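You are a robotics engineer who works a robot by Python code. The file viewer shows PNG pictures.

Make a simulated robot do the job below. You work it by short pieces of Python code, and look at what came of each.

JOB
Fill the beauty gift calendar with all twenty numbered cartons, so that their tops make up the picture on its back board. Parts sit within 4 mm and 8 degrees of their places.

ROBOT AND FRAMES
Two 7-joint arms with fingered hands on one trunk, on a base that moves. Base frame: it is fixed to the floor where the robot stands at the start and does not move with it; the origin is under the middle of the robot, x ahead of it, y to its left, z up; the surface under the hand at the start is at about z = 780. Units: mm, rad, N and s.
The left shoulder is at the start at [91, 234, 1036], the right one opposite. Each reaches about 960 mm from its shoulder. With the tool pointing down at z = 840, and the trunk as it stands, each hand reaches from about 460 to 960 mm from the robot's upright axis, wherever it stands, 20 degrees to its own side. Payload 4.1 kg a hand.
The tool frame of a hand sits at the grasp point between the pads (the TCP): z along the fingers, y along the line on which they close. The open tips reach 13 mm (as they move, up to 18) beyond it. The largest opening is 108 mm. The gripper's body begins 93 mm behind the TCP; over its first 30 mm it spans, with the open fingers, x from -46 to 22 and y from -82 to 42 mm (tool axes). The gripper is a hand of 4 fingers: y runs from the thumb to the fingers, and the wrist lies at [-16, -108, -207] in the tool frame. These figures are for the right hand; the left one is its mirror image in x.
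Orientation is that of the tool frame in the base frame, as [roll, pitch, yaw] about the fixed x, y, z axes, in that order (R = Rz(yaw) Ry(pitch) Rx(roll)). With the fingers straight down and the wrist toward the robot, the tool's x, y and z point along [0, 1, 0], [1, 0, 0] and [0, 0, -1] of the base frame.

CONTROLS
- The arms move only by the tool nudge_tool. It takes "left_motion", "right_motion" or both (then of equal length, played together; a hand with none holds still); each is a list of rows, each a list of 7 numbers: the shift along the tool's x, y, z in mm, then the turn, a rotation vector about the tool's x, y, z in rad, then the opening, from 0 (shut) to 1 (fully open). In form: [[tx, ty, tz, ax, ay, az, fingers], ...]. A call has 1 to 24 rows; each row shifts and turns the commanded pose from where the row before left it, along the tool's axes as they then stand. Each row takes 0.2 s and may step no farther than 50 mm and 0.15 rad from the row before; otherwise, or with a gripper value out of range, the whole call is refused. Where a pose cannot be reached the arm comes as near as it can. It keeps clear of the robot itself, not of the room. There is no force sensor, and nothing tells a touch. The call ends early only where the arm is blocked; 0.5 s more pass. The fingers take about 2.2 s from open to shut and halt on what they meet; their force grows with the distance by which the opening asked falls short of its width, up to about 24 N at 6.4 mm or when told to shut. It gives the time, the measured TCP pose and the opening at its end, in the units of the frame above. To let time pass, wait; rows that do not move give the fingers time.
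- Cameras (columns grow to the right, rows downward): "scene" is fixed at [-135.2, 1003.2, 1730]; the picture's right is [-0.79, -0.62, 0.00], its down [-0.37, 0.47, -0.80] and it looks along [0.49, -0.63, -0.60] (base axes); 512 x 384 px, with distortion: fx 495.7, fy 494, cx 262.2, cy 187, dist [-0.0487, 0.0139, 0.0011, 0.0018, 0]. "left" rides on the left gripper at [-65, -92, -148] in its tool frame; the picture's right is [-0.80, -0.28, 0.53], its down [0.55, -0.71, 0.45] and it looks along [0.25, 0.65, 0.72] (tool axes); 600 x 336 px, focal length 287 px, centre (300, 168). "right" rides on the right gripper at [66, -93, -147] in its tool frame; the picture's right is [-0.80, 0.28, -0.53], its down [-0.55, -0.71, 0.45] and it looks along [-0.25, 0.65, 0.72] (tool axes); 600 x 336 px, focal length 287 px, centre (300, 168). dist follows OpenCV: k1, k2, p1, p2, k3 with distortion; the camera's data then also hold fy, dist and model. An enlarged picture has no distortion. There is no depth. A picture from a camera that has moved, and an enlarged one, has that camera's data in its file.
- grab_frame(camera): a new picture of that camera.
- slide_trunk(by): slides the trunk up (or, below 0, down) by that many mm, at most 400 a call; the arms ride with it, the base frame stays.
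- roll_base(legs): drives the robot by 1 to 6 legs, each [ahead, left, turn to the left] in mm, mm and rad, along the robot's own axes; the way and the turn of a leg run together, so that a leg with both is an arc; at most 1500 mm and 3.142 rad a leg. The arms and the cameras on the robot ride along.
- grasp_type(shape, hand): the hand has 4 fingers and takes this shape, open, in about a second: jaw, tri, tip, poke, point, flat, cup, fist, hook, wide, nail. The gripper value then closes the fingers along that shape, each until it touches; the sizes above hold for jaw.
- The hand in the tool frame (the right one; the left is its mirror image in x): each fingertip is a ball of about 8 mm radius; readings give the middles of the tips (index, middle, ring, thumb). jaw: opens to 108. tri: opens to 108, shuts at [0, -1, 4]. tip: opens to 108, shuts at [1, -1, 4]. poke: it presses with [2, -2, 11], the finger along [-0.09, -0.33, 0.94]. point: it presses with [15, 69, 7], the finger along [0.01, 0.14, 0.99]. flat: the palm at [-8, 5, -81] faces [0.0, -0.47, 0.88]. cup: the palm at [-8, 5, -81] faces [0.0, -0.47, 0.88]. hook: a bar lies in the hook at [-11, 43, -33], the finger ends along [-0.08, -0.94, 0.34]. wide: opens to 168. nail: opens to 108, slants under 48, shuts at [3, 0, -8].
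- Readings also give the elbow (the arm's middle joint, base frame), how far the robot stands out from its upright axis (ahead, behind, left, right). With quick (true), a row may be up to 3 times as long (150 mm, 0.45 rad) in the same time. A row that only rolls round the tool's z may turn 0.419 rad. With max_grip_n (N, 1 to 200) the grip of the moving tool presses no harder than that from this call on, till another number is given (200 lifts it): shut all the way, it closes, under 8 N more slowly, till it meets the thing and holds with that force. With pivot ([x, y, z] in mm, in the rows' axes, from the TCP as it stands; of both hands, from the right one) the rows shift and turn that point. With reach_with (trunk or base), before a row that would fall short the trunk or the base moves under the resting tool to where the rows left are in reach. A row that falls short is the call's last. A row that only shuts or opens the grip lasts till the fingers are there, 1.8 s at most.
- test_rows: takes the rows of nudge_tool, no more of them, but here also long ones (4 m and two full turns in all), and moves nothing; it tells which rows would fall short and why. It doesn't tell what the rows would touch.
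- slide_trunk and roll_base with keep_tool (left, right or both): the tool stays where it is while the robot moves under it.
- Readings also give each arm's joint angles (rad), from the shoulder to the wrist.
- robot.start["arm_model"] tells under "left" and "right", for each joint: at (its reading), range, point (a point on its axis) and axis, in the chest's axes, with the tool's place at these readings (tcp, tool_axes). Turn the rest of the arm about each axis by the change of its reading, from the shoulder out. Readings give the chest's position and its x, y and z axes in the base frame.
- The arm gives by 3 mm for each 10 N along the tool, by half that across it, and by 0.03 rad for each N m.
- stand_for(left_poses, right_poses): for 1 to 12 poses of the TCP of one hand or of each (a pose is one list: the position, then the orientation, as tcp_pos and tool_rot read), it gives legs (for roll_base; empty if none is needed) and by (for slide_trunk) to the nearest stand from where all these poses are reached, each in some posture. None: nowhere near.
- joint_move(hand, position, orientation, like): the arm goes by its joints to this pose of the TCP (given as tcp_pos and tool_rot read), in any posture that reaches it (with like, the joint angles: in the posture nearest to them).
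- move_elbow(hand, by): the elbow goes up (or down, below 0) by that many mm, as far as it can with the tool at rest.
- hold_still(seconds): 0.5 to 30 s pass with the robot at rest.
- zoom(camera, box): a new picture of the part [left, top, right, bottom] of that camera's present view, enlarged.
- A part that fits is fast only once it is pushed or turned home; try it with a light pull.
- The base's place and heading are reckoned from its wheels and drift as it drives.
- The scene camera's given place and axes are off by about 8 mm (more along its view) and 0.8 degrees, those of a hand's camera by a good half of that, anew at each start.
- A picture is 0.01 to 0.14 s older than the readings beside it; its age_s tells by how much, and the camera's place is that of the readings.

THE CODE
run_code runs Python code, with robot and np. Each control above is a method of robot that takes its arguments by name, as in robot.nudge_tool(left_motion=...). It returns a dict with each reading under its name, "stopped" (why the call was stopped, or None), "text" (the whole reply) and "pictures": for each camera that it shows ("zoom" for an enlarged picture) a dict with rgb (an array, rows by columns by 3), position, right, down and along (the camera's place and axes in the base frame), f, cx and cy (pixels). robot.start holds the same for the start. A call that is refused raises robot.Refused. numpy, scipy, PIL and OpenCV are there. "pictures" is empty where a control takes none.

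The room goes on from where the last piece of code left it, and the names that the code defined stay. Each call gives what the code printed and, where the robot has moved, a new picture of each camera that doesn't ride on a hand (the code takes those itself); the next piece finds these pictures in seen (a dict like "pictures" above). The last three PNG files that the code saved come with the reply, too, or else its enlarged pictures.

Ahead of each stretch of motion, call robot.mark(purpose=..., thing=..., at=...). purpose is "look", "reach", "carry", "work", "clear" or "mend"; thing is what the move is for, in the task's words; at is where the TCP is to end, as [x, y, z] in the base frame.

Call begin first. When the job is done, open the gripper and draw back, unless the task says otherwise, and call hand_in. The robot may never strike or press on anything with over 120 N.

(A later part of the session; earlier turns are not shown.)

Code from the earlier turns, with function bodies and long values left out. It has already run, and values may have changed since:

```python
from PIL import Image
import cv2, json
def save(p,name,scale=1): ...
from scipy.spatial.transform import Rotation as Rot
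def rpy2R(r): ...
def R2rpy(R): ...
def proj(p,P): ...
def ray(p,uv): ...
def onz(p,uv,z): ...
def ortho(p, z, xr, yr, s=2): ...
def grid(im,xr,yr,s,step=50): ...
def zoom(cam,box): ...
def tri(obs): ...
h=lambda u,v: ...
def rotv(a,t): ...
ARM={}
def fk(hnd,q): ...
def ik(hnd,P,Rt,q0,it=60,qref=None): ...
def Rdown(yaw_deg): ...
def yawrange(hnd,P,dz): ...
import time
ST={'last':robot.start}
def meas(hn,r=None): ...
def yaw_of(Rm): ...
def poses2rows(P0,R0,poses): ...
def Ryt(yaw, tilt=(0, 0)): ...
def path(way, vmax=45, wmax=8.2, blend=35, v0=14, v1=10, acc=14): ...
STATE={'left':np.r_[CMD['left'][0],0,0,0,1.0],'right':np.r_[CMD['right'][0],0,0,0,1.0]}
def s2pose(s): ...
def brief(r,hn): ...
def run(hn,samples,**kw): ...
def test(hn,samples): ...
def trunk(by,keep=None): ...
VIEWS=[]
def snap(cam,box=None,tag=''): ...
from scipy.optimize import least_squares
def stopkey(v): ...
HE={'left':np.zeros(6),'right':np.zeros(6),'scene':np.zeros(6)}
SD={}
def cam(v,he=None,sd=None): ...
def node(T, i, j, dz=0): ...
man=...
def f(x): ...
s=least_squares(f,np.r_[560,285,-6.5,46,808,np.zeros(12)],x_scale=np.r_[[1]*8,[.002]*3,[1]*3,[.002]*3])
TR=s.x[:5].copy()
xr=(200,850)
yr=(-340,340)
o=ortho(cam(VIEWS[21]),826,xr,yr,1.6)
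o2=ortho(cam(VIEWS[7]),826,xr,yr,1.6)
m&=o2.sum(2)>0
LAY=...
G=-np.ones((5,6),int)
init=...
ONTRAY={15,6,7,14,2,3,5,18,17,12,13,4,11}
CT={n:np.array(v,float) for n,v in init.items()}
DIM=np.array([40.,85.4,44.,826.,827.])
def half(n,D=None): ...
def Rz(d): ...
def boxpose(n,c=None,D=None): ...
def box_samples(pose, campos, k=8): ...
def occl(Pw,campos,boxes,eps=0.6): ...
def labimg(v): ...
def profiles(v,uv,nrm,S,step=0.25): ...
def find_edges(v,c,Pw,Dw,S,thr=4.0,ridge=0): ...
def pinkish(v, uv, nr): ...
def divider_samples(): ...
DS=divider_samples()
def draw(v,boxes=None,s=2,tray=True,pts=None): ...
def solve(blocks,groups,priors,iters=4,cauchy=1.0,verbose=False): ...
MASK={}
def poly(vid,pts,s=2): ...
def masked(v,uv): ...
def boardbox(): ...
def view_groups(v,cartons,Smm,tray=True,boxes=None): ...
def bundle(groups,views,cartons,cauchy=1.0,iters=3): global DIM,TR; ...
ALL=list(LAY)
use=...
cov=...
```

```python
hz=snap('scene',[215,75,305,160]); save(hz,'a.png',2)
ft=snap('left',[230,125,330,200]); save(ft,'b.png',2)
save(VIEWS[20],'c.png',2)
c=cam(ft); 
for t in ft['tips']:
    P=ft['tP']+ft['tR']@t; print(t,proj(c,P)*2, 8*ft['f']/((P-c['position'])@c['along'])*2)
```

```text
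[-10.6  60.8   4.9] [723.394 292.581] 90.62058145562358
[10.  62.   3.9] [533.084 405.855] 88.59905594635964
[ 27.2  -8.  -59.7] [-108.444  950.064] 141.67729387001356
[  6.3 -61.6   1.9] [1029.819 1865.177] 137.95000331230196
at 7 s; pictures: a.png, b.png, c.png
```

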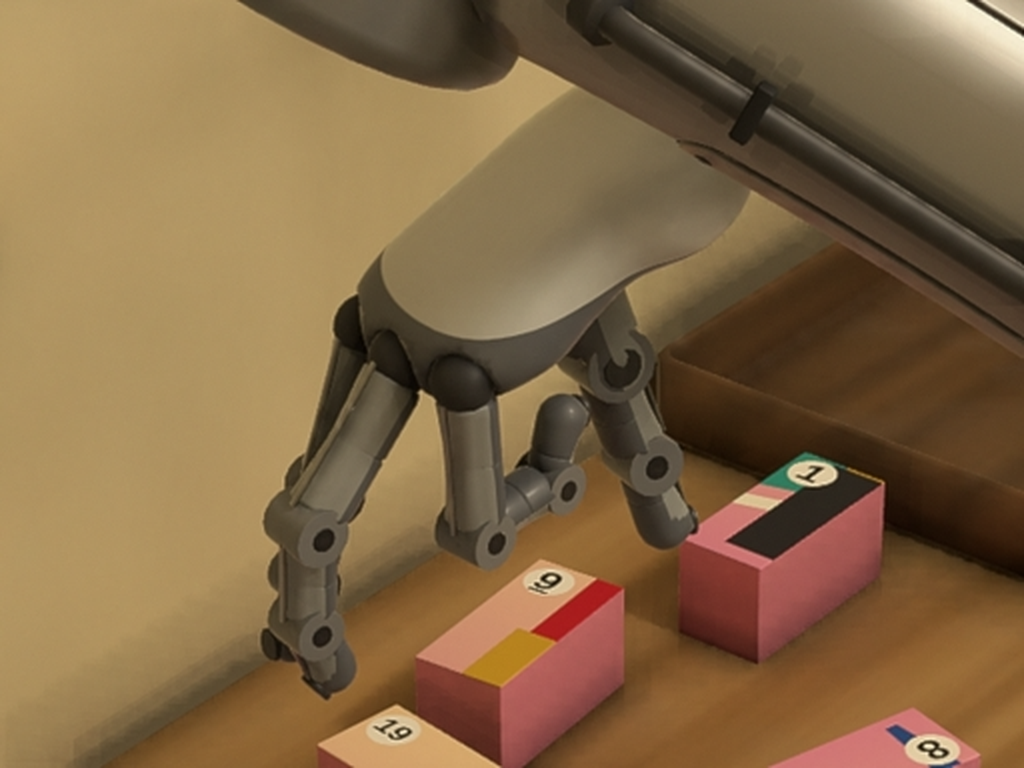

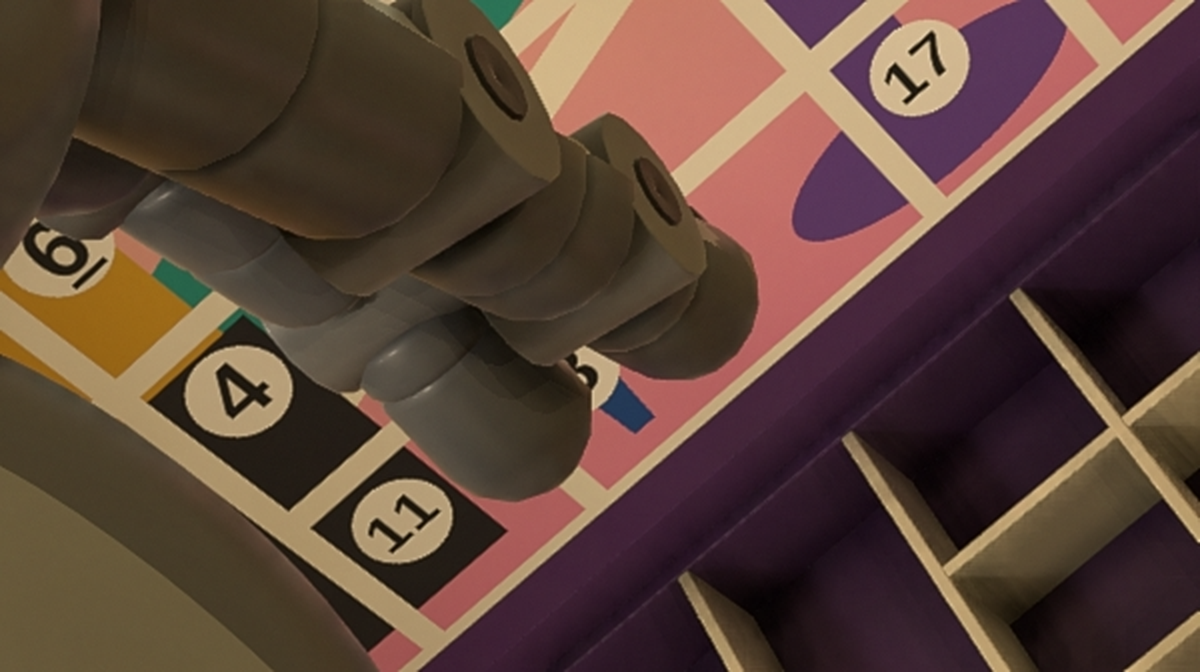

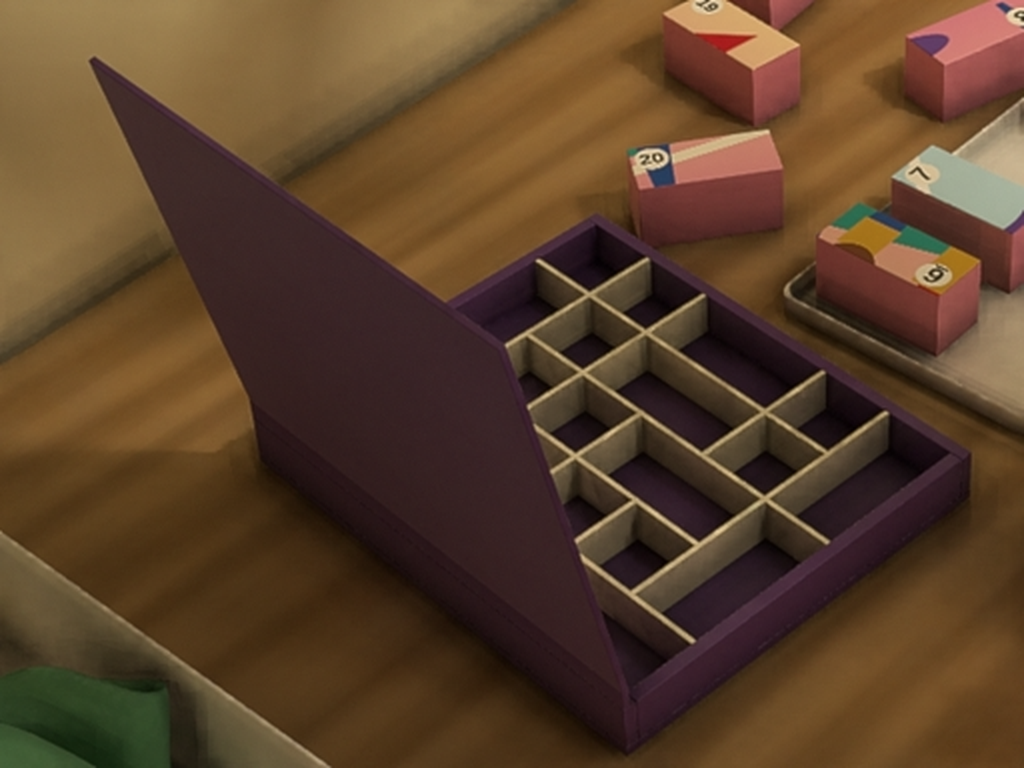

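```python
def totray(P): return (np.asarray(P)-[TR[0],TR[1],0])@Rz(TR[2])
def onplane(c,uv,P0,nv):
    d=ray(c,np.array(uv,float)); return c['position']+d*((P0-c['position'])@nv)/(d@nv)
c=cam(VIEWS[20]); U=Rz(TR[2])[:,0]; W_=Rz(TR[2])[:,1]; C0=np.array([TR[0],TR[1],0])
for uv in [(970,452),(948,454),(595,214),(595,226),(637,700),(630,692)]: print('rim',totray(onz(c,np.array(uv)/2,TR[4])).round(1))
for uv,u in [((94,58),144),((503,347),-144),((630,692),-144),((629,754),-144),((970,492),-144),((970,452),-144)]: print(uv,totray(onplane(c,np.array(uv)/2,C0+u*U,U)).round(1))
c=cam(VIEWS[15])
for uv,u in [((850,368),137),((583,0),137),((855,360),144),((606,0),144),((875,395),144)]: print('b',uv,totray(onplane(c,np.array(uv)/2,C0+u*U,U)).round(1))
# divider depth: vertical edges in view 20
c=cam(VIEWS[20])
for ij,uv in [((2,4),(767,450)),((1,3),(767,540))]:
    print([ (dz,(proj(c,node(TR,*ij,dz))*2).round()) for dz in (0,-24,-28)])
# wooden tray rim, metal tray rim, wall
print(tri([(cam(VIEWS[13]),h(918,240)),(cam(VIEWS[7]),h(237,27))]))
print(tri([(cam(VIEWS[13]),h(735,645)),(cam(VIEWS[7]),h(583,157))]))
c=cam(VIEWS[13]); print([onz(c,np.array(h(*uv)),783).round() for uv in [(530,0),(700,115),(880,230)]])
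print(tri([(cam(VIEWS[13]),h(293,535)),(cam(VIEWS[7]),h(447,322))]),tri([(cam(VIEWS[13]),h(385,498)),(cam(VIEWS[7]),h(491,281))]),tri([(cam(VIEWS[13]),h(87,325)),(cam(VIEWS[7]),h(266,403))]))
save(VIEWS[19],'a.png',2);save(VIEWS[18],'b.png',2)
```

```text
rim [-142.5 -120.7  815.4]
rim [-135.4 -111.7  815.4]
rim [ 143.9 -119.7  815.4]
rim [ 135.6 -112.2  815.4]
rim [-142.8  112.   815.4]
rim [-136.9  111.   815.4]
(94, 58) [ 144.   168.9 1066.5]
(503, 347) [-144.   170.3 1067.7]
(630, 692) [-144.   116.9  825.7]
(629, 754) [-144.   119.9  785.4]
(970, 492) [-144.  -120.5  788.2]
(970, 452) [-144.  -119.   817.5]
b (850, 368) [137.  116.4 842.5]
b (583, 0) [ 137.   165.4 1059.5]
b (855, 360) [144.  129.4 831.2]
b (606, 0) [ 144.   161.2 1054.6]
b (875, 395) [144.  136.  790.5]
[(0, array([765., 412.])), (-24, array([766., 446.])), (-28, array([766., 452.]))]
[(0, array([765., 499.])), (-24, array([766., 533.])), (-28, array([766., 539.]))]
(array([ 856.5, -337.6,  821.5]), [2.5, 2.5])
(array([ 552.4, -329.2,  823.5]), [0.8, 0.8])
[array([879.,   6., 783.]), array([ 874., -144.,  783.]), array([ 873., -316.,  783.])]
(array([513.1, -97.4, 831.6]), [0.2, 0.2]) (array([ 523.9, -129.9,  846. ]), [18.4, 18.4]) (array([554.8,  36.5, 830.1]), [0.3, 0.3])
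at 7 s; pictures: a.png, b.png
```

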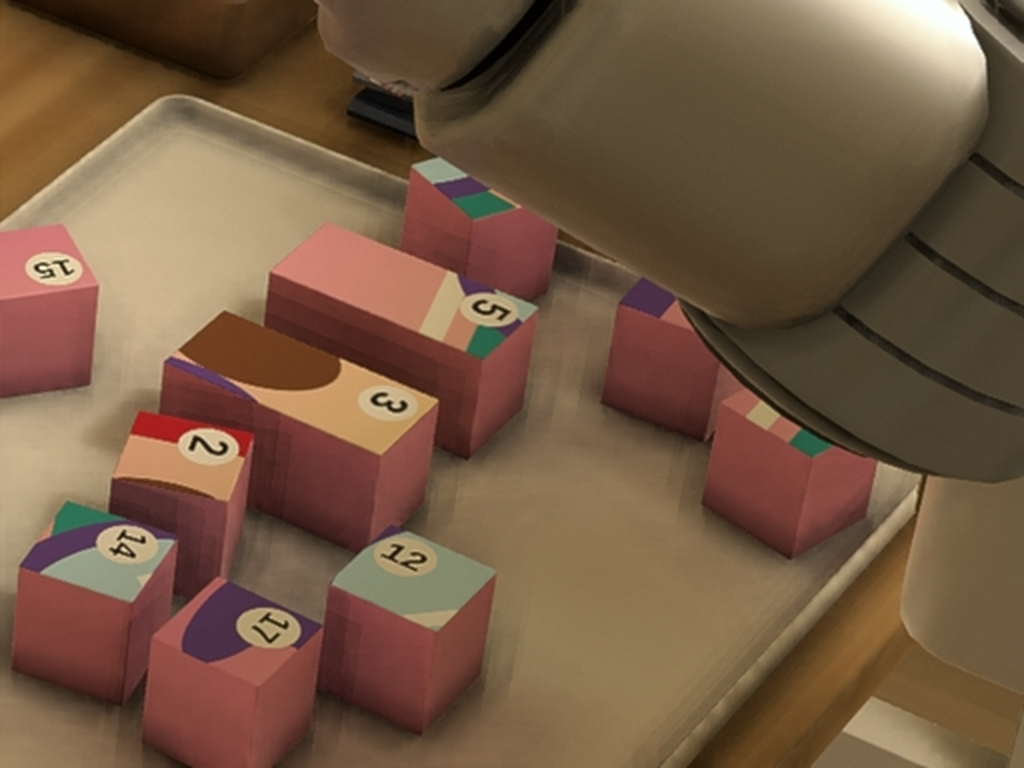

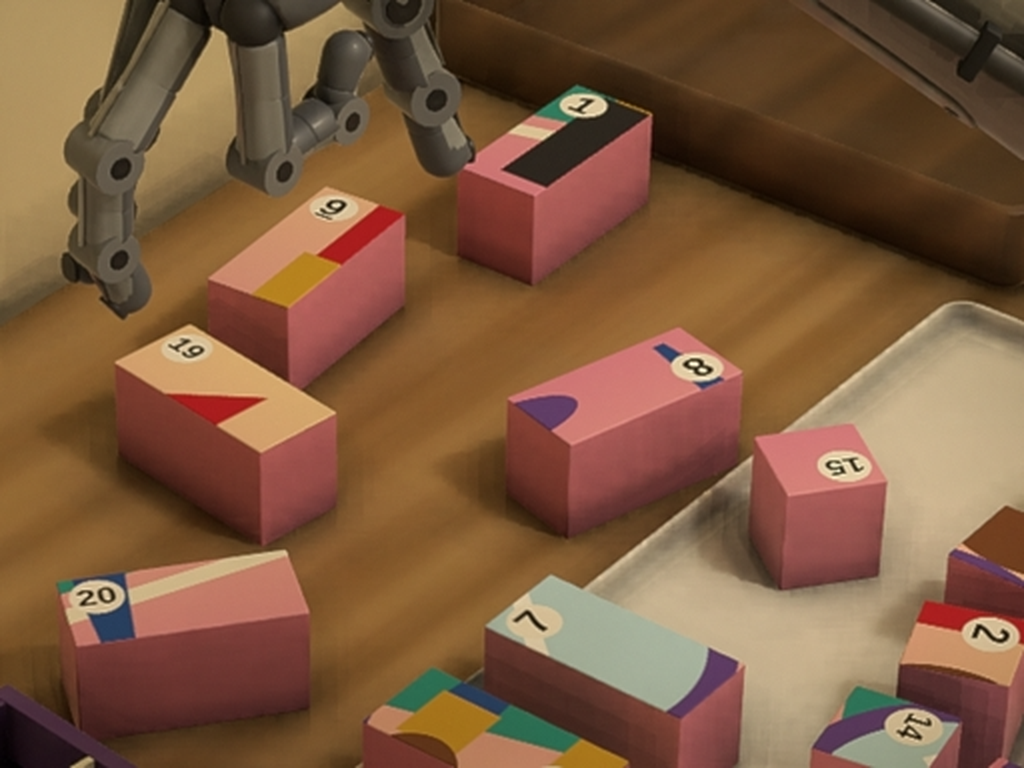

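```python
def boardbox():
    Rm=Rz(TR[2])@Rot.from_euler('x',-12.5,degrees=True).as_matrix()
    return node(TR,3,0)+Rz(TR[2])@np.array([0,-2.5,0])+Rm@np.array([0,2,130]),Rm,np.array([144,2,129.])
dz=830.6-DIM[4]; DIM[4]+=dz
for n in ONTRAY:
    d=cam(VIEWS[21])['position']-np.r_[CT[n][:2],828]; CT[n][:2]+=d[:2]/d[2]*dz
for Smm,cy in ((2.5,1),(1.5,.7),(1.2,.5)):
    gs=[]
    for vid,cs in use.items(): gs+=view_groups(VIEWS[vid],cs,Smm,tray=vid in (1,12,16,9,20,21))
    cov=bundle(gs,[VIEWS[i] for i in use],ALL,cauchy=cy)
print(TR,DIM)
for cn in HE: print(cn,HE[cn][:3],np.degrees(HE[cn][3:]))
Image.fromarray(draw(VIEWS[13])).save('b.png')
def rotvB(a,t):
    K=np.array([[0,-a[2],a[1]],[a[2],0,-a[0]],[-a[1],a[0],0]]); return np.eye(3)+np.sin(t)[:,None,None]*K+(1-np.cos(t))[:,None,None]*(K@K)
def fkB(hn,q):
    a=ARM[hn]; N=len(q); Rr=np.tile(np.eye(3),(N,1,1)); t=np.zeros((N,3)); pts=[];axs=[]
    for i in range(7):
        pts.append(Rr@a['pt'][i]+t); axs.append(Rr@a['ax'][i])
        Ri=rotvB(a['ax'][i],q[:,i]-a['at'][i]); ti=a['pt'][i]-Ri@a['pt'][i]
        t=np.einsum('nij,nj->ni',Rr,ti)+t; Rr=Rr@Ri
    return Rr@a['tcp']+t,Rr@a['R0'],np.stack(pts,1),np.stack(axs,1)
def ikB(hn,P,Rt,q,it=8,gain=0.15,mg=0.05):
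    a=ARM[hn]; lo=a['rng'][:,0]+mg; hi=a['rng'][:,1]-mg; q=q.copy()
    for k in range(it+1):
        p,Rr,pts,axs=fkB(hn,q)
        e=np.c_[(P-p)/300,Rot.from_matrix(Rt@Rr.transpose(0,2,1)).as_rotvec()]
        if k==it: break
        J=np.concatenate([np.cross(axs,p[:,None]-pts)/300,axs],2).transpose(0,2,1)
        w=np.ones(q.shape)
        for _ in range(2):
            Jw=J*w[:,None,:]; Ji=Jw.transpose(0,2,1)@np.linalg.inv(Jw@Jw.transpose(0,2,1)+1e-3*np.eye(6))
            dq=np.einsum('nij,nj->ni',Ji,e)
            if _==0: w[((q<=lo+1e-6)&(dq<0))|((q>=hi-1e-6)&(dq>0))]=0
        if k<it-3:
            u=(2*q-lo-hi)/(hi-lo); g=-gain*(u**5+0.1*u)*w
            dq=dq+g-np.einsum('nij,nj->ni',Ji,np.einsum('nij,nj->ni',J,g))
        n=np.abs(dq).max(1,keepdims=True); dq*=np.minimum(1,0.3/(n+1e-9))
        q=np.clip(q+dq,lo,hi)
    return q,np.linalg.norm(e,axis=1)*300,pts
def cell(n):
    c,r,w,hh=LAY[n]; return node(TR,c+w/2,r+hh/2)
def boxdist(Pw,box):
    P,Rm,hf=box; d=np.abs((Pw-P)@Rm)-hf
    return np.linalg.norm(np.maximum(d,0),axis=-1)+np.minimum(d.max(-1),0)
def armclear(pts,C):
    # pts chest frame (N,7,3); C chest positions
    W=pts+C[:,None]; S=[(W[:,6],42),(W[:,5],52),((W[:,5]+W[:,4])/2,48),(W[:,4],50),(W[:,3],65),((W[:,3]+W[:,2])/2,50)]
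    b=np.min([np.minimum(boxdist(p,boardbox()),872-p[:,0])-r for p,r in S],0)
    tb=(np.array([-10,0,-90.]),np.eye(3),np.array([115,150,170.])); hd=(np.array([20,0,250.]),np.eye(3),np.array([90,90,120.]))
    t=np.min([np.minimum(boxdist(p-C,tb),boxdist(p-C,hd))-r for p,r in S[:4]],0)
    return b,t
BX=np.array([-120,0,60,120]);BY=np.array([-150,0,150,300]);DZ=np.array([0,90,180,270,400])
STN=np.array([(x,y,z) for x in BX for y in BY for z in DZ],float)
def feas(hn,n,yp,yq,roll=0,stands=STN):
    C=stands+[4,0,1018.6]; N=len(C); q=np.tile(ARM[hn]['at'],(N,1))
    home=ARM[hn]['tcp']+C
    A=np.r_[CT[n][:2],830]; Bp=np.r_[cell(n)[:2],835]
    Rr=lambda y:np.tile(Rdown(y)@Rot.from_euler('y',roll,degrees=True).as_matrix(),(N,1,1))
    for t in np.linspace(0,1,8)[1:]: q,e,pts=ikB(hn,home+(A+[0,0,60]-home)*t-C,Rr(yp*t),q,6)
    q,e1,pts=ikB(hn,A-C,Rr(yp),q,16); b1,t1=armclear(pts,C); em=np.zeros(N)
    for t in np.linspace(0,1,12)[1:]:
        q,e,pts=ikB(hn,A+(Bp-A)*t+[0,0,60]-C,Rr(yp+(yq-yp)*t),q,8); em=np.maximum(em,e)
    q,e2,pts=ikB(hn,Bp-C,Rr(yq),q,16); b2,t2=armclear(pts,C)
    return (e1<2)&(b1>5)&(t1>0),(e2<2)&(b2>5)&(t2>0),em<10
t0=time.time(); a,b,c=feas('left',20,-39,83.3); print(time.time()-t0,(a&b&c).sum())
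```

```text
n 5612 med 0.14 inl 0.94
n 5606 med 0.14 inl 0.96
n 5593 med 0.14 inl 0.96
[552.317 288.024  -6.735  45.85  815.172] [ 39.566  85.329  43.965 826.545 830.533]
left [ 0.226 -1.614 -4.94 ] [ 0.129  0.074 -0.002]
right [-0.588  0.686  5.836] [ 0.083 -0.038 -0.082]
scene [ -3.524  -0.272 -11.109] [ 0.095 -0.095  0.417]
0.6603593826293945 32
at 7 s; pictures: b.png
```

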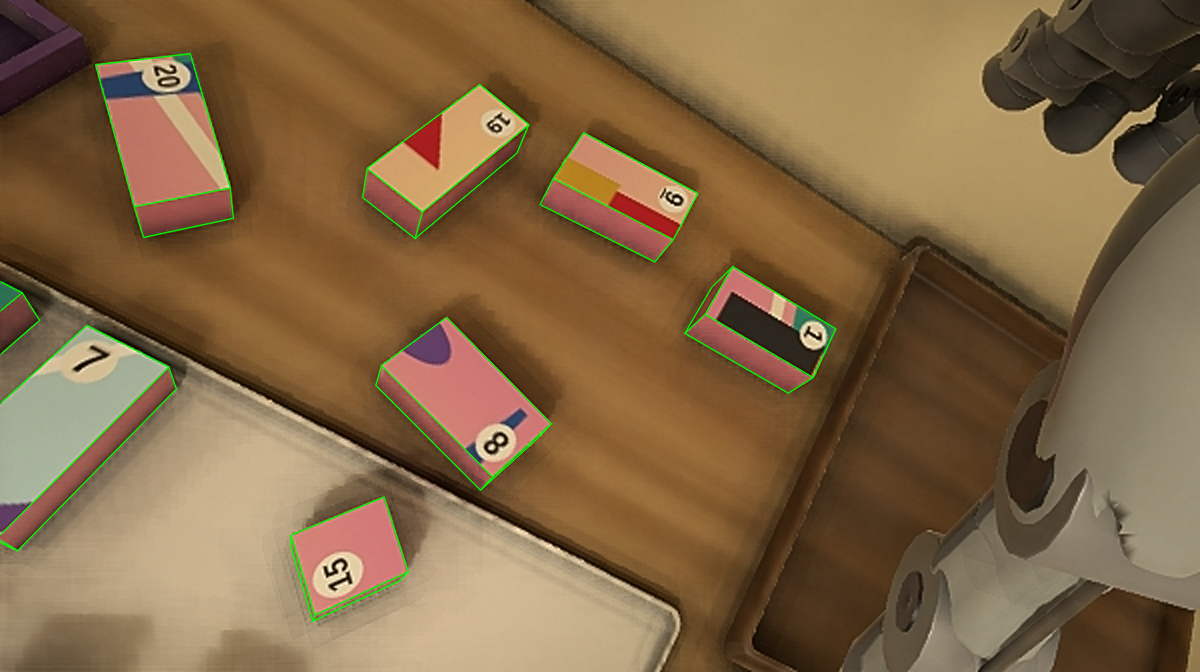

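```python
wrap=lambda a:(a+180)%360-180
def options(n,hn):
    out=[]; D=wrap(CT[n][2]-TR[2]); lo,hi=(-200,100) if hn=='left' else (-100,200)
    for k in (-2,-1,0,1,2):
        yq=TR[2]+90*k
        for m in (-1,0,1):
            yp=yq+D+360*m
            if lo<yp<hi and lo<yq<hi:
                w=half(n)[k%2]*2; c,r,ww,hh=LAY[n]; roll=0
                if r==0 and hh==1:
                    if k%2: continue
                    roll=14 if k==0 else -14
                elif r==0 and k%2==0 and ((hn=='left')!=(k==0)): roll=8 if k==0 else -8
                out.append((yp,yq,w,roll))
    return out
# check the sign of roll: wrist should lean away from the board
print((Rdown(-6.7)@Rot.from_euler('y',14,degrees=True).as_matrix())@[0,0,-100])
FE={}
t0=time.time()
for n in sorted(CT):
    for hn in ('left','right'):
        for (yp,yq,w,roll) in options(n,hn):
            FE[(n,hn,round(yp),round(yq),round(w),roll)]=feas(hn,n,yp,yq,roll)
print(time.time()-t0)
def show(bx,by,k):
    a,b,c=FE[k]; m=(STN[:,0]==bx)&(STN[:,1]==by)
    return ''.join('#' if x and y and z else ('=' if x and y else ('p' if x else ('c' if y else '.'))) for x,y,z in zip(a[m],b[m],c[m]))
stl=[(0,0),(60,0),(120,0),(0,-150),(60,-150),(0,150),(60,150),(0,300),(-120,0),(-120,150)]
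print(' '*34,stl)
for k in FE: print('%-36s'%(k,),'  '.join(show(bx,by,k) for bx,by in stl))
```

```text
#####  #####  ..cc.  p#ccc  ..ccc  ....c  .....
(9, 'left', 94, -97, 85, 0)          .....  .....  pp...  .....  ppp..  .....  .....  .....  .....  .....
(9, 'left', -176, -7, 40, 0)         ..cc.  ...c.  ...c.  c.c.c  .c..c  ..ccc  .....  ..ccc  .c...  ..ccc
(9, 'left', -86, 83, 85, 0)          p..c.  ppp#c  ppp#.  p##cc  pp=#.  ....c  ....c  cc...  .cccc  ...cc
(9, 'right', 94, -97, 85, 0)         .....  .ppp.  ..ppp  .....  .ppp.  .....  ...p.  .....  .....  .....
(9, 'right', 184, -7, 40, 0)         ..c..  .....  .....  .....  .....  ....c  ..ccc  ....c  .....  ....c
(9, 'right', -86, 83, 85, 0)         ppp..  ####.  #####  .....  ppp..  p###c  #####  pp##c  .....  ....c
(9, 'right', 4, 173, 40, 0)          ppppp  ppppp  =pppp  pppp.  ppppp  ===p.  ===pp  ccc..  pp...  c....
(10, 'left', -54, -187, 85, -14)     ..c#p  ...c#  ....#  p#ppp  .c#.p  .cc#p  .cc=#  ..#pp  ppppp  .pppp
(10, 'right', 126, -7, 85, 14)       c..p.  cc.p.  cc#p.  .....  .....  ccc#p  cc###  cc##c  .....  cc...
(10, 'right', -54, 173, 85, -14)     ppp..  pp...  p....  .....  .....  ppppp  ppppp  ppppp  ppp..  ppppp
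(11, 'left', 0, -187, 40, 0)         ..cc#  .ccc#  ...c#  ...c#  c..c#  ...c#  ...c#  p###p  cc=##  c=##p
(11, 'left', 90, -97, 40, 0)         cccc#  cccc#  ..cc#  ccccc  .ccc#  ccccc  ccc.c  .cccc  ==ccc  ##ccc
(11, 'left', -180, -7, 40, 0)        ..c##  ...c#  ...c#  ccc##  ...c#  .cc##  ..cc#  ...##  #####  #####
(11, 'left', -90, 83, 40, 0)         ...=#  ...c#  ...c#  c..=#  ....#  ccpp#  cc..#  cc=p=  cc=##  ##p=#
(11, 'right', 90, -97, 40, 0)        ###pp  ###pp  cc#pp  ppppp  ppppp  cc=#p  ccc=p  cc==p  .pppp  ####p
(11, 'right', 180, -7, 40, 0)        ccc#c  ccc#c  c##cc  cc...  cc...  cc##c  cc##c  .cccc  c.c#c  ccccc
(11, 'right', -90, 83, 40, 0)        pp###  #####  cccc#  p....  p....  pp###  p###=  .c=#=  ppppp  pp###
(11, 'right', 0, 173, 40, 0)         .c..p  .cc.p  .cc.p  ppppp  pp...  .cc.p  .cccp  .....  ppppp  ppppp
(12, 'left', -1, -187, 40, 0)        .c=##  .ccc#  ..cc#  c.ccp  ..cc#  p####  pp###  pp.c.  ppppp  p#ppp
(12, 'left', 89, -97, 40, 0)         .....  .....  ....p  .p...  ....p  .....  .....  .....  pp...  p....
(12, 'left', -181, -7, 40, 0)        ppp##  pp###  pp==#  #####  cc=##  pppp#  pppp#  p....  #####  ppp#c
(12, 'left', -91, 83, 40, 0)         cc=##  ccc##  ..cc#  ccc=#  .ccc#  =cp##  =pp##  ##pp#  #####  #####
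(12, 'right', 89, -97, 40, 0)        .pppp  ..ppp  ...pp  ppppp  ppppp  ..ppp  ..ppp  ....p  .pppp  ..ppp
(12, 'right', 179, -7, 40, 0)        cc.p.  cc#..  cc#p.  ...p.  ...p.  ...cc  ccccc  ....c  .....  ...c.
(12, 'right', -91, 83, 40, 0)        ppppp  ppppp  ppppp  ppppp  ppppp  ppp##  .p###  ..###  ppppp  ppppp
(12, 'right', -1, 173, 40, 0)        ..ppp  ....p  ....p  ppppp  ....p  .....  cc...  ...pp  ppppp  ppp..
(13, 'left', 2, -187, 40, 0)         ####p  p####  ppcc#  cc=#p  cccc#  p.cc.  .cccc  .....  ppppp  p....
(13, 'left', 92, -97, 40, 0)         ..ccc  ...cc  ...cc  ccccc  ccccc  ..ccc  ..ccc  ...cc  ccc..  ...c.
(13, 'left', -178, -7, 40, 0)        pp##c  ppp##  ppp##  #####  ==###  ....c  ....c  ....c  ###cc  ..ccc
(13, 'left', -88, 83, 40, 0)         #####  =p=##  ppp##  c=###  cc=##  ####c  ##p=c  cccc.  ####p  ####.
(13, 'right', 92, -97, 40, 0)        ...pp  ...pp  c...p  .pppp  ..ppp  ccc.p  ..ccp  c.c.=  ...pp  ....p
(13, 'right', 182, -7, 40, 0)        ...c.  ...cc  ccccc  .....  ...p.  pp..c  p...c  ppppc  pp...  pppp.
(13, 'right', -88, 83, 40, 0)        .pp#p  ..##p  .cc##  ppppp  ppppp  ..=##  ..c#=  p==#=  ppppp  ppppp
(13, 'right', 2, 173, 40, 0)         .....  .....  .....  ...pp  ....p  .pppp  c..pp  .pppp  pppp.  ppppp
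(14, 'left', -81, -187, 40, 0)       .####  ..=##  .cc##  cc##p  ccc##  ..cc#  ..c##  ...cp  ##ppp  p#ppp
(14, 'left', 9, -97, 40, 0)          ..ppp  ...pp  ...pp  ..ppp  ...pp  ppppp  ppppp  pppp.  ppppp  ppppp
(14, 'left', 99, -7, 40, 0)          ==ccc  ..ccc  ..ccc  =cccc  =pccc  ....c  ....c  .....  ###c#  ##ccc
(14, 'left', -171, 83, 40, 0)        =####  =p=##  pp=##  #####  ===##  #pp##  =pp=#  ##p.c  #####  ####c
(14, 'right', 9, -97, 40, 0)         ppppp  ppppp  ..ppp  ppppp  ppppp  ..p..  .....  ppppp  ppppp  pppp.
(14, 'right', 99, -7, 40, 0)         c###p  p###p  c###p  ..ppp  ..ppp  c####  c####  cccc#  cpppp  c=##p
(14, 'right', 189, 83, 40, 0)        ..c..  ..#c.  ..##.  .....  .....  ...cc  ...cc  ppp.c  .....  ...c.
(14, 'right', -81, 173, 40, 0)       ppppp  ppppp  ppppp  pppp.  ppppp  =pppp  =#ppp  ppppp  ppppp  ppppp
(15, 'left', -129, -187, 40, 0)      ####p  #####  p####  ####p  ####p  ###p.  pp##.  .....  ppp..  .....
(15, 'left', -39, -97, 40, 0)        ppp##  ppp##  ppp##  ####p  c####  pppp#  pppp#  pp...  ##ppp  ##pp.
(15, 'left', 51, -7, 40, 0)          p####  pp.##  =p..#  #####  =cc##  pp..c  pp..c  ....c  ####c  ccccc
(15, 'right', -39, -97, 40, 0)       ppppp  ppppp  ##ppp  ppppp  ppppp  ###pp  ####p  ####p  ppppp  ppppp
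(15, 'right', 51, -7, 40, 0)         ####p  #####  #####  ppppp  ##ppp  cc###  cc###  ccc##  cc..p  cc##p
(15, 'right', 141, 83, 40, 0)        ..cc.  ..cc.  .cccc  ..pp.  .cpp.  ..ccc  ..ccc  ##cc.  .....  .....
(16, 'left', -156, -187, 40, -14)    ccc##  ccc=#  c.cc#  p###p  ..###  .cc##  .cc##  ..c#p  ##ppp  p#ppp
(16, 'left', 24, -7, 40, 14)         ccc=#  ccc=#  .cc=#  ccc=#  cc.c#  ....p  ...c.  ....p  cc###  ...p#
(16, 'right', 24, -7, 40, 14)        ##pp.  ccc..  ccc..  p....  p....  ####c  ccccc  ccccc  ppppp  ####.
(17, 'left', -92, -187, 40, 0)       cc##p  .cc##  ...=#  ccc#p  ccc=#  .c##p  p.c##  ....p  ppppp  ppppp
(17, 'left', -2, -97, 40, 0)         ...##  ....#  .c..#  ccc##  cccc#  ppp##  pp###  ppppc  c###p  pp##p
(17, 'left', 88, -7, 40, 0)          #pccc  cc..#  ....#  cpccc  c..cc  ....c  ....c  ....c  ###cc  ##ccc
(17, 'left', -182, 83, 40, 0)        =####  =pp##  cpp=#  #####  cc=##  ###=#  =#pp#  ###c.  ####p  ###p.
(17, 'right', -2, -97, 40, 0)        ppppp  ##ppp  ccc.p  ppppp  ppppp  ccc#.  ccc#c  ..c#.  ppppp  ppppp
(17, 'right', 88, -7, 40, 0)         c####  #####  cc###  #pppp  ##ppp  c####  cc###  ccc##  cp#pp  c=###
(17, 'right', 178, 83, 40, 0)        .c##.  ..##c  .c##c  .c...  .c...  ..ccc  .cccc  ##.cc  .....  cccc.
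(17, 'right', -92, 173, 40, 0)       ppppp  =pppp  =##pp  pppp.  pppp.  ppppp  ppppp  ppppp  ppppp  ppppp
(18, 'left', -28, -187, 40, 0)       ###pp  p###p  p####  ppppp  c=#pp  ppc..  p.cc.  .....  ppppp  pp...
(18, 'left', 62, -97, 40, 0)         p....  p....  p....  pp..p  pp...  .....  .....  .....  p....  .....
(18, 'left', -118, 83, 40, 0)        ##p##  =##p#  ===##  #####  ==###  ##c.c  ###cc  ccc..  ####.  ccc..
(18, 'right', 62, -97, 40, 0)        ..ppp  ..ppp  ..ppp  ppppp  .pppp  ...pp  ...pp  ...pp  ..ppp  ...pp
(18, 'right', 152, -7, 40, 0)        .....  cc...  ccc..  .....  .....  pppc.  pppcc  pppcc  p....  pp...
(18, 'right', -28, 173, 40, 0)       ..ppp  ...pp  ...p.  ppppp  .pppp  pppp.  .ppp.  ppppp  ppppp  ppppp
(19, 'left', -9, -187, 85, -14)      #####  p####  .c###  #####  #####  ####c  .pp##  p..cc  ###.c  ccc.c
(19, 'left', -189, -7, 85, 14)       .c..c  .cccc  ...cc  ccccc  cccc.  .ccc.  ..cc.  ....c  cc...  ccc..
(19, 'right', 171, -7, 85, 14)       cc...  cc...  c....  .....  .....  .cccc  .cccc  ..c.c  cc...  cccc.
(19, 'right', -9, 173, 85, -14)      ppppp  ppppp  ppppp  ppp..  pppp.  ===pp  =##pp  ==##p  pp...  pppp.
(20, 'left', 51, -187, 85, 0)        p####  p####  p=###  #####  #####  pp###  pp###  pp.c.  ###p.  ##c..
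(20, 'left', -129, -7, 85, 0)        ####.  ..###  ..c##  ####.  #####  pp#..  ...#.  ...c.  ccccc  cc.cc
(20, 'left', -39, 83, 40, 0)         c.c##  ....#  ...c#  #####  #####  cc..#  cc..#  cc..c  ####c  ####c
(20, 'right', 141, -97, 40, 0)       .....  c.p..  ccpp.  .....  .....  cccc.  ccccc  c.c.c  .....  .....
(20, 'right', -39, 83, 40, 0)        pppp.  ppppp  #####  pp...  ppp..  ppp##  ppp##  p==##  pp...  pp==.
(20, 'right', 51, 173, 85, 0)        ppp..  =pppp  ==ppp  ppp..  pppp.  c...p  ===pp  ...pp  .....  .....
at 7 s; pictures: none, as the robot has not moved
```

```python
print(' '*34,stl)
for k in FE:
    if k[0]<=9: print('%-36s'%(k,),'  '.join(show(bx,by,k) for bx,by in stl))
def probe(hn,way):
    sm=path([STATE[hn]]+way,blend=1); t=test(hn,sm)['text']; return t.split('\n'+hn+' fingertips')[0]
print(probe('left',[[655,85,900,-39,0,0,1],[655,85,830,-39,0,0,1],[655,85,900,-39,0,0,1],[547,242,900,83.3,0,0,1],[547,242,835,83.3,0,0,1]]))
print(probe('left',[[728,-31,900,-9,0,0,1],[728,-31,830,-9,0,0,1],[728,-31,900,-9,0,0,1],[472,390,900,-186.7,14,0,1],[472,390,835,-186.7,14,0,1]]))
print(probe('left',[[766,-131,900,-86,0,0,1],[766,-131,830,-86,0,0,1],[766,-131,900,-86,0,0,1],[441,324,900,83.3,0,0,1],[441,324,835,83.3,0,0,1]]))
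```

```text
[(0, 0), (60, 0), (120, 0), (0, -150), (60, -150), (0, 150), (60, 150), (0, 300), (-120, 0), (-120, 150)]
(1, 'left', 0, -187, 40, 0)          ##ccc  p##cc  pp##c  ####.  #####  ..ccc  ..ccc  ...cc  ccc.c  .c..c
(1, 'left', 90, -97, 85, 0)          ccccc  ..ccc  ...cc  ..ccc  =pccc  ...cc  .c..c  ....c  ccccc  c.ccc
(1, 'left', -180, -7, 40, 0)         .....  .....  ...cc  ....c  ...cc  ..ccc  .....  ....c  .c...  cc...
(1, 'left', -90, 83, 85, 0)          ....c  pp.cc  ppp#c  pp=.c  ppp#c  cc...  cc..c  cc...  c..cc  cc...
(1, 'right', 90, -97, 85, 0)         ccp..  ccpp.  cc.pp  .ppp.  ..ppp  ccccc  ccc#c  c.ccc  .....  cccc.
(1, 'right', 180, -7, 40, 0)         ..ccc  ..c.c  ...cc  .....  .....  ...cc  ...cc  ....c  ....c  ..ccc
(1, 'right', -90, 83, 85, 0)         ####c  #####  #####  ppp..  ###p.  p###c  #####  p=##c  .....  ...cc
(1, 'right', 0, 173, 40, 0)          ==ppp  ==ppp  ==#pp  ppppp  ppppp  ===p.  ====p  .....  ppp..  c....
(2, 'left', -72, -187, 40, 0)        .p###  ..###  ..=##  cc###  ccc##  pp###  pp.##  ppp##  ####p  pp##p
(2, 'left', 18, -97, 40, 0)          ppppp  .pppp  ...pp  ...pp  ...pp  ppppp  ppppp  p....  ppppp  ppppp
(2, 'left', -162, 83, 40, 0)         ===##  pp==#  pp=p#  ==###  p==##  =pp##  ppp##  #c..c  ####c  ###cc
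(2, 'right', 18, -97, 40, 0)         pppp.  ..pp.  ...p.  ppppp  ppppp  ..ppp  ...p.  ppppp  pppp.  ppppp
(2, 'right', 108, -7, 40, 0)         c#ppp  c#ppp  c#ppp  .pppp  .pppp  ccc##  ccc##  ccccc  cpppp  ccc##
(2, 'right', 198, 83, 40, 0)         ..c..  ..c..  cccc.  .....  .....  ...cc  ...cc  ....c  .....  ppp..
(2, 'right', -72, 173, 40, 0)        ppppp  ppppp  ppppp  ppppp  ppppp  p=#pp  ==#pp  p#ppp  ppppp  ppppp
(3, 'left', -91, -187, 40, -8)       #####  #####  .####  #####  cc###  p####  p####  pp#cc  ####p  ####.
(3, 'left', -1, -97, 85, 0)          ppppp  ppppp  .pppp  ..ppp  ...pp  ppppp  ppppp  .....  ppppp  pppp.
(3, 'left', 89, -7, 40, 0)           ==ccc  .cccc  ..ccc  =pccc  =pccc  ....c  ....c  .....  ###cc  ccccc
(3, 'left', -181, 83, 85, 0)         ==###  pp=##  pp=p#  ==###  ===##  =pp.c  ppp#c  cc..c  ####c  ccc.c
(3, 'right', -1, -97, 85, 0)         ..ppp  ...pp  ...pp  ppppp  ppppp  ..pp.  ...p.  ppppp  ppppp  pppp.
(3, 'right', 89, -7, 40, 8)          cc#pp  c##pp  c#ppp  ..ppp  ..ppp  ccc##  ccc##  cccc#  ..ppp  ccc#p
(3, 'right', 179, 83, 85, 0)         .....  .c...  .c...  .....  ..pp.  pp.cc  p..cc  ppppc  .....  ppp..
(3, 'right', -91, 173, 40, 0)        ppppp  ppppp  ppppp  ppppp  ppppp  ppppp  ==ppp  =pppp  ppppp  ppppp
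(4, 'left', -106, -187, 40, 0)       p####  p=###  pp=##  cc=##  ccc=#  pp###  pp###  ...cc  #####  ####.
(4, 'left', -16, -97, 40, 0)         ppp##  ....#  ...c#  cccc#  cccc#  p.c..  p....  .....  p####  ppp.c
(4, 'left', 74, -7, 40, 0)           ..ccc  ...cc  ...cc  .cccc  ..cc#  ...cc  ...cc  ....c  #cccc  ccccc
(4, 'left', -196, 83, 40, 0)         ppp##  pppp#  ppp=#  pp=##  pp==#  cc..c  cc..c  ccc.c  ####c  ccccc
(4, 'right', -16, -97, 40, 0)        ...p.  c....  c....  ....p  ....p  ..cp.  ...pp  .==cp  ...pp  ..=p.
(4, 'right', 74, -7, 40, 0)          ccc#=  ccc==  ...c.  ...pp  ...p.  cpp#=  ccp.=  c.p..  cc##p  ccc##
(4, 'right', 164, 83, 40, 0)         .ccc.  ccccc  ccccc  ..pp.  ..pp.  ....c  ...pc  ppppc  ..cc.  pppcc
(5, 'left', -91, -187, 40, 0)        ####p  ####p  p####  ###pp  cc##p  ###pp  pp##p  p....  ppppp  pppp.
(5, 'left', -1, -97, 85, 0)          ppp#p  ppp##  ppp##  cc##p  cc=##  ppp.c  pp.c.  .....  ppppp  ##p..
(5, 'left', 89, -7, 40, 0)           p..cc  ....c  ...cc  ##ccc  =.ccc  .....  .....  .....  ##ccc  ...cc
(5, 'left', -181, 83, 85, 0)         ####c  =####  =p=##  #####  ==###  ccccc  #c.cc  cccc.  ###c.  .cc..
(5, 'right', -1, -97, 85, 0)         .....  .....  .....  ppppp  .pppp  ppppp  ..=pp  ####p  pppp.  ppppp
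(5, 'right', 89, -7, 40, 0)          cc#pp  cc##p  cc##p  .pppp  .pppp  cccc#  cccc#  cccc#  ..ppp  cccpp
(5, 'right', 179, 83, 85, 0)         .....  ...c.  ..cc.  .....  ..p..  ppp..  ..ppc  #pp#.  pp...  ppp..
(5, 'right', -91, 173, 40, 0)        ppppp  ppppp  .pppp  ppppp  ppppp  ppppp  ppppp  ppppp  ppppp  ppppp
(6, 'left', -181, -187, 85, 0)       #####  .####  .c###  #####  #####  pp##.  ..###  pppcc  ####.  ##cc.
(6, 'left', -91, -97, 40, 0)         .pppp  ...pp  ..ppp  ppppp  ppppp  ....p  ....p  ....p  ppppp  ppppp
(6, 'left', -1, -7, 85, 0)           .c###  ..=##  ..p=#  c=###  cc=##  .ccc#  p.cc#  ....#  #####  #####
(6, 'left', 89, 83, 40, 0)           #pcc=  pp..c  pp..c  cccc#  .ccc#  #pp.=  #p..c  ##c.c  #####  ####c
(6, 'right', -91, -97, 40, 0)        ppppp  ppppp  ppppp  .....  pp...  ppppp  ppppp  ppppp  ppp..  ppppp
(6, 'right', -1, -7, 85, 0)          ####p  ####p  ####p  ppppp  ppppp  #####  #####  ####c  ###pp  #####
(6, 'right', 89, 83, 40, 0)          ..##p  ..##p  c###p  .....  ....p  .####  .####  .c###  ..cp.  .###p
(6, 'right', 179, 173, 85, 0)        .....  .....  ...p.  .....  .....  .....  ..c..  ppp..  .....  .....
(7, 'left', 89, -187, 40, 0)         ##=cp  p==cc  p=ccc  #cccp  =ccc.  p##c.  p#ccc  .....  pppp.  ppp..
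(7, 'left', -181, -97, 85, 0)        ppppp  ppppp  ppppp  ppppp  ppppp  pppp.  ppppp  .....  ppp..  .....
(7, 'left', -91, -7, 40, 0)          ..c##  ...c#  .=c##  #####  #####  ....#  ....#  ....p  #####  ppp#c
(7, 'left', -1, 83, 85, 0)           #####  c=###  c.=##  c####  cc###  #####  #pp##  ####c  ####p  ####p
(7, 'right', 179, -97, 85, 0)        .....  .....  ..p..  .....  .....  .....  .....  ppp..  .....  pp...
(7, 'right', -91, -7, 40, 0)         ###pp  ###pp  ####p  ppp..  pppp.  #####  #####  #####  pppp.  ####p
(7, 'right', -1, 83, 85, 0)          ppppp  ppppp  ppppp  ppppp  ppppp  ppp=p  pppp#  p===c  ppppp  ppppp
(7, 'right', 89, 173, 40, 0)         .pppp  .pppp  .pppp  ...pp  ...pp  .pppp  .pppp  ...pp  .pppp  .pppp
(8, 'left', -107, -187, 85, 0)       p###.  pp###  pp###  #####  #####  pp#cc  pp##c  .....  #ccc.  cc...
(8, 'left', -17, -97, 40, 0)         ppp##  pp###  p=###  #####  #####  ppppc  ppp##  ...cc  ####.  pp.cc
(8, 'left', 73, -7, 85, 0)           ####c  pp##c  pppc#  #####  p=c##  ....c  .c..c  ....c  ccccc  ccccc
(8, 'left', -197, 83, 40, 0)         c....  ppp..  ppp#c  ####c  ==###  ....c  c....  .c.c.  .c.c.  cccc.
(8, 'right', -17, -97, 40, 0)        ##ppp  ###pp  ###pp  ppppp  ppppp  #####  #####  #####  ppppp  ###pp
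(8, 'right', 73, -7, 85, 0)          c####  c####  c####  cc.pp  cc.pp  cc###  cc###  ccc##  cc=#.  cc##c
(8, 'right', 163, 83, 40, 0)         .cccc  ..ccc  ccccc  .....  ..c..  ppc.c  ppccc  pppc.  .c...  ...c.
(9, 'left', 4, -187, 40, 0)          p###c  pp##c  pp###  #####  #####  ..cc.  p#ccc  ..ccc  ....c  .....
(9, 'left', 94, -97, 85, 0)          .....  .....  pp...  .....  ppp..  .....  .....  .....  .....  .....
(9, 'left', -176, -7, 40, 0)         ..cc.  ...c.  ...c.  c.c.c  .c..c  ..ccc  .....  ..ccc  .c...  ..ccc
(9, 'left', -86, 83, 85, 0)          p..c.  ppp#c  ppp#.  p##cc  pp=#.  ....c  ....c  cc...  .cccc  ...cc
(9, 'right', 94, -97, 85, 0)         .....  .ppp.  ..ppp  .....  .ppp.  .....  ...p.  .....  .....  .....
(9, 'right', 184, -7, 40, 0)         ..c..  .....  .....  .....  .....  ....c  ..ccc  ....c  .....  ....c
(9, 'right', -86, 83, 85, 0)         ppp..  ####.  #####  .....  ppp..  p###c  #####  pp##c  .....  ....c
(9, 'right', 4, 173, 40, 0)          ppppp  ppppp  =pppp  pppp.  ppppp  ===p.  ===pp  ccc..  pp...  c....
every row is in reach
every row is in reach
left hand would fall short: row 12 (row 12: the arm is stretched; short by 46.0 mm and 0.017 rad; another posture of the arm reaches the last pose; with reach_with the robot looks for a place from which the rows are in reach)
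at 7 s; pictures: scene
```

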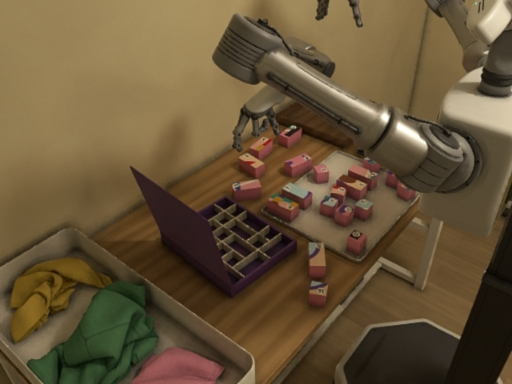

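```python
def handspheres(g):
    yg=8+52.5*g
    S=[(-10,yg,8,8.5),(10,yg,8,8.5),(3,-yg,7,8.5),(-10,yg*.8+16,-12,10),(10,yg*.8+17,-12,10),(-10,yg*.55+26,-38,11),(10,yg*.55+34,-38,11),(31,33,-42,11),(29,5,-36,10),(27,-8,-56,9),
       (-10,28,-88,13),(10,30,-88,13),(34,25,-85,14),(13,-5,-112,38),(14,-45,-138,37),(15,-78,-170,36),(3,-yg*.7-16,-18,11),(0,-yg*.3-30,-48,14),(-65,-92,-148,20)]
    return np.array(S,float)
def check(samples,hn='left',q=None,C=None,quiet=False):
    q=np.array([ST['last'][hn+'_joint angles']]) if q is None else q; C=np.array([ST['last']['chest position']]) if C is None else C
    mb=mh=1e9;me=0
    for s in samples:
        P,Rm,g=s2pose(s); q,e,pts=ikB(hn,P[None]-C,Rm[None],q,7,gain=0.08)
        b,t=armclear(pts,C); mb=min(mb,b[0]); me=max(me,e[0])
        S=handspheres(g); Pw=P+S[:,:3]@Rm.T; mh=min(mh,(np.minimum(boxdist(Pw,boardbox()),872-Pw[:,0])-S[:,3]).min())
    if not quiet: print('arm-board/wall %.0f hand-board/wall %.0f ikerr %.1f torso %.0f'%(mb,mh,me,t[0]),q[0].round(2))
    return q
def go(way,dry=False,hn='left',pk={},**kw):
    sm=path([STATE[hn]]+[np.array(w,float) for w in way],**pk); check(sm,hn)
    t=test(hn,sm)['text'].split('\n'+hn+' fingertips')[0]
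    if dry or not t.startswith('every'):
        print(len(sm),t)
        if not dry: raise RuntimeError('not in reach')
        return
    return run(hn,sm,**kw)
c=cam(VIEWS[21])
for uv,z in [((748,545),40),((880,640),40),((890,650),0),((950,410),500),((870,405),500)]: print(onz(c,np.array(uv)/2,z).round())
n=20; yp=CT[n][2]+90
robot.mark(purpose='reach',thing='carton 20',at=[*CT[n][:2],826])
go([[*CT[n][:2],925,yp+4,0,0,.64],[*CT[n][:2],875,yp,0,0,.62]])
print(ST['last']['left_fingertips'])
a=snap('left'); b=snap('left',[230,150,450,336])
Image.fromarray(draw(a)).save('a.png');Image.fromarray(draw(b)).save('b.png')
```

```text
[ 455. -646.   40.]
[ 250. -597.   40.]
[ 242. -627.   -0.]
[ 219. -501.  500.]
[ 288. -458.  500.]
arm-board/wall 64 hand-board/wall 155 ikerr 0.0 torso 367 [ 1.32  0.91 -1.65  1.9   0.8  -0.67  0.99]
t 11.0 stop None left [653.8  85.4 875. ] yaw -39.2 dP [-1.1  0.7  0. ] dR [-0.11  0.13 -0.07] gap 68.1 q [1.578, 0.89, -2.018, 1.894, 0.632, -0.457, 1.332] elb [424.8, 416.7, 1266.0] chest [5.8, 0.3, 1198.1]
[[-8.4, 41.8, 5.8], [8.7, 41.4, 3.8], [27.2, -8.0, -59.7], [3.8, -40.9, 2.9]]
at 11 s; pictures: scene, a.png, b.png
```

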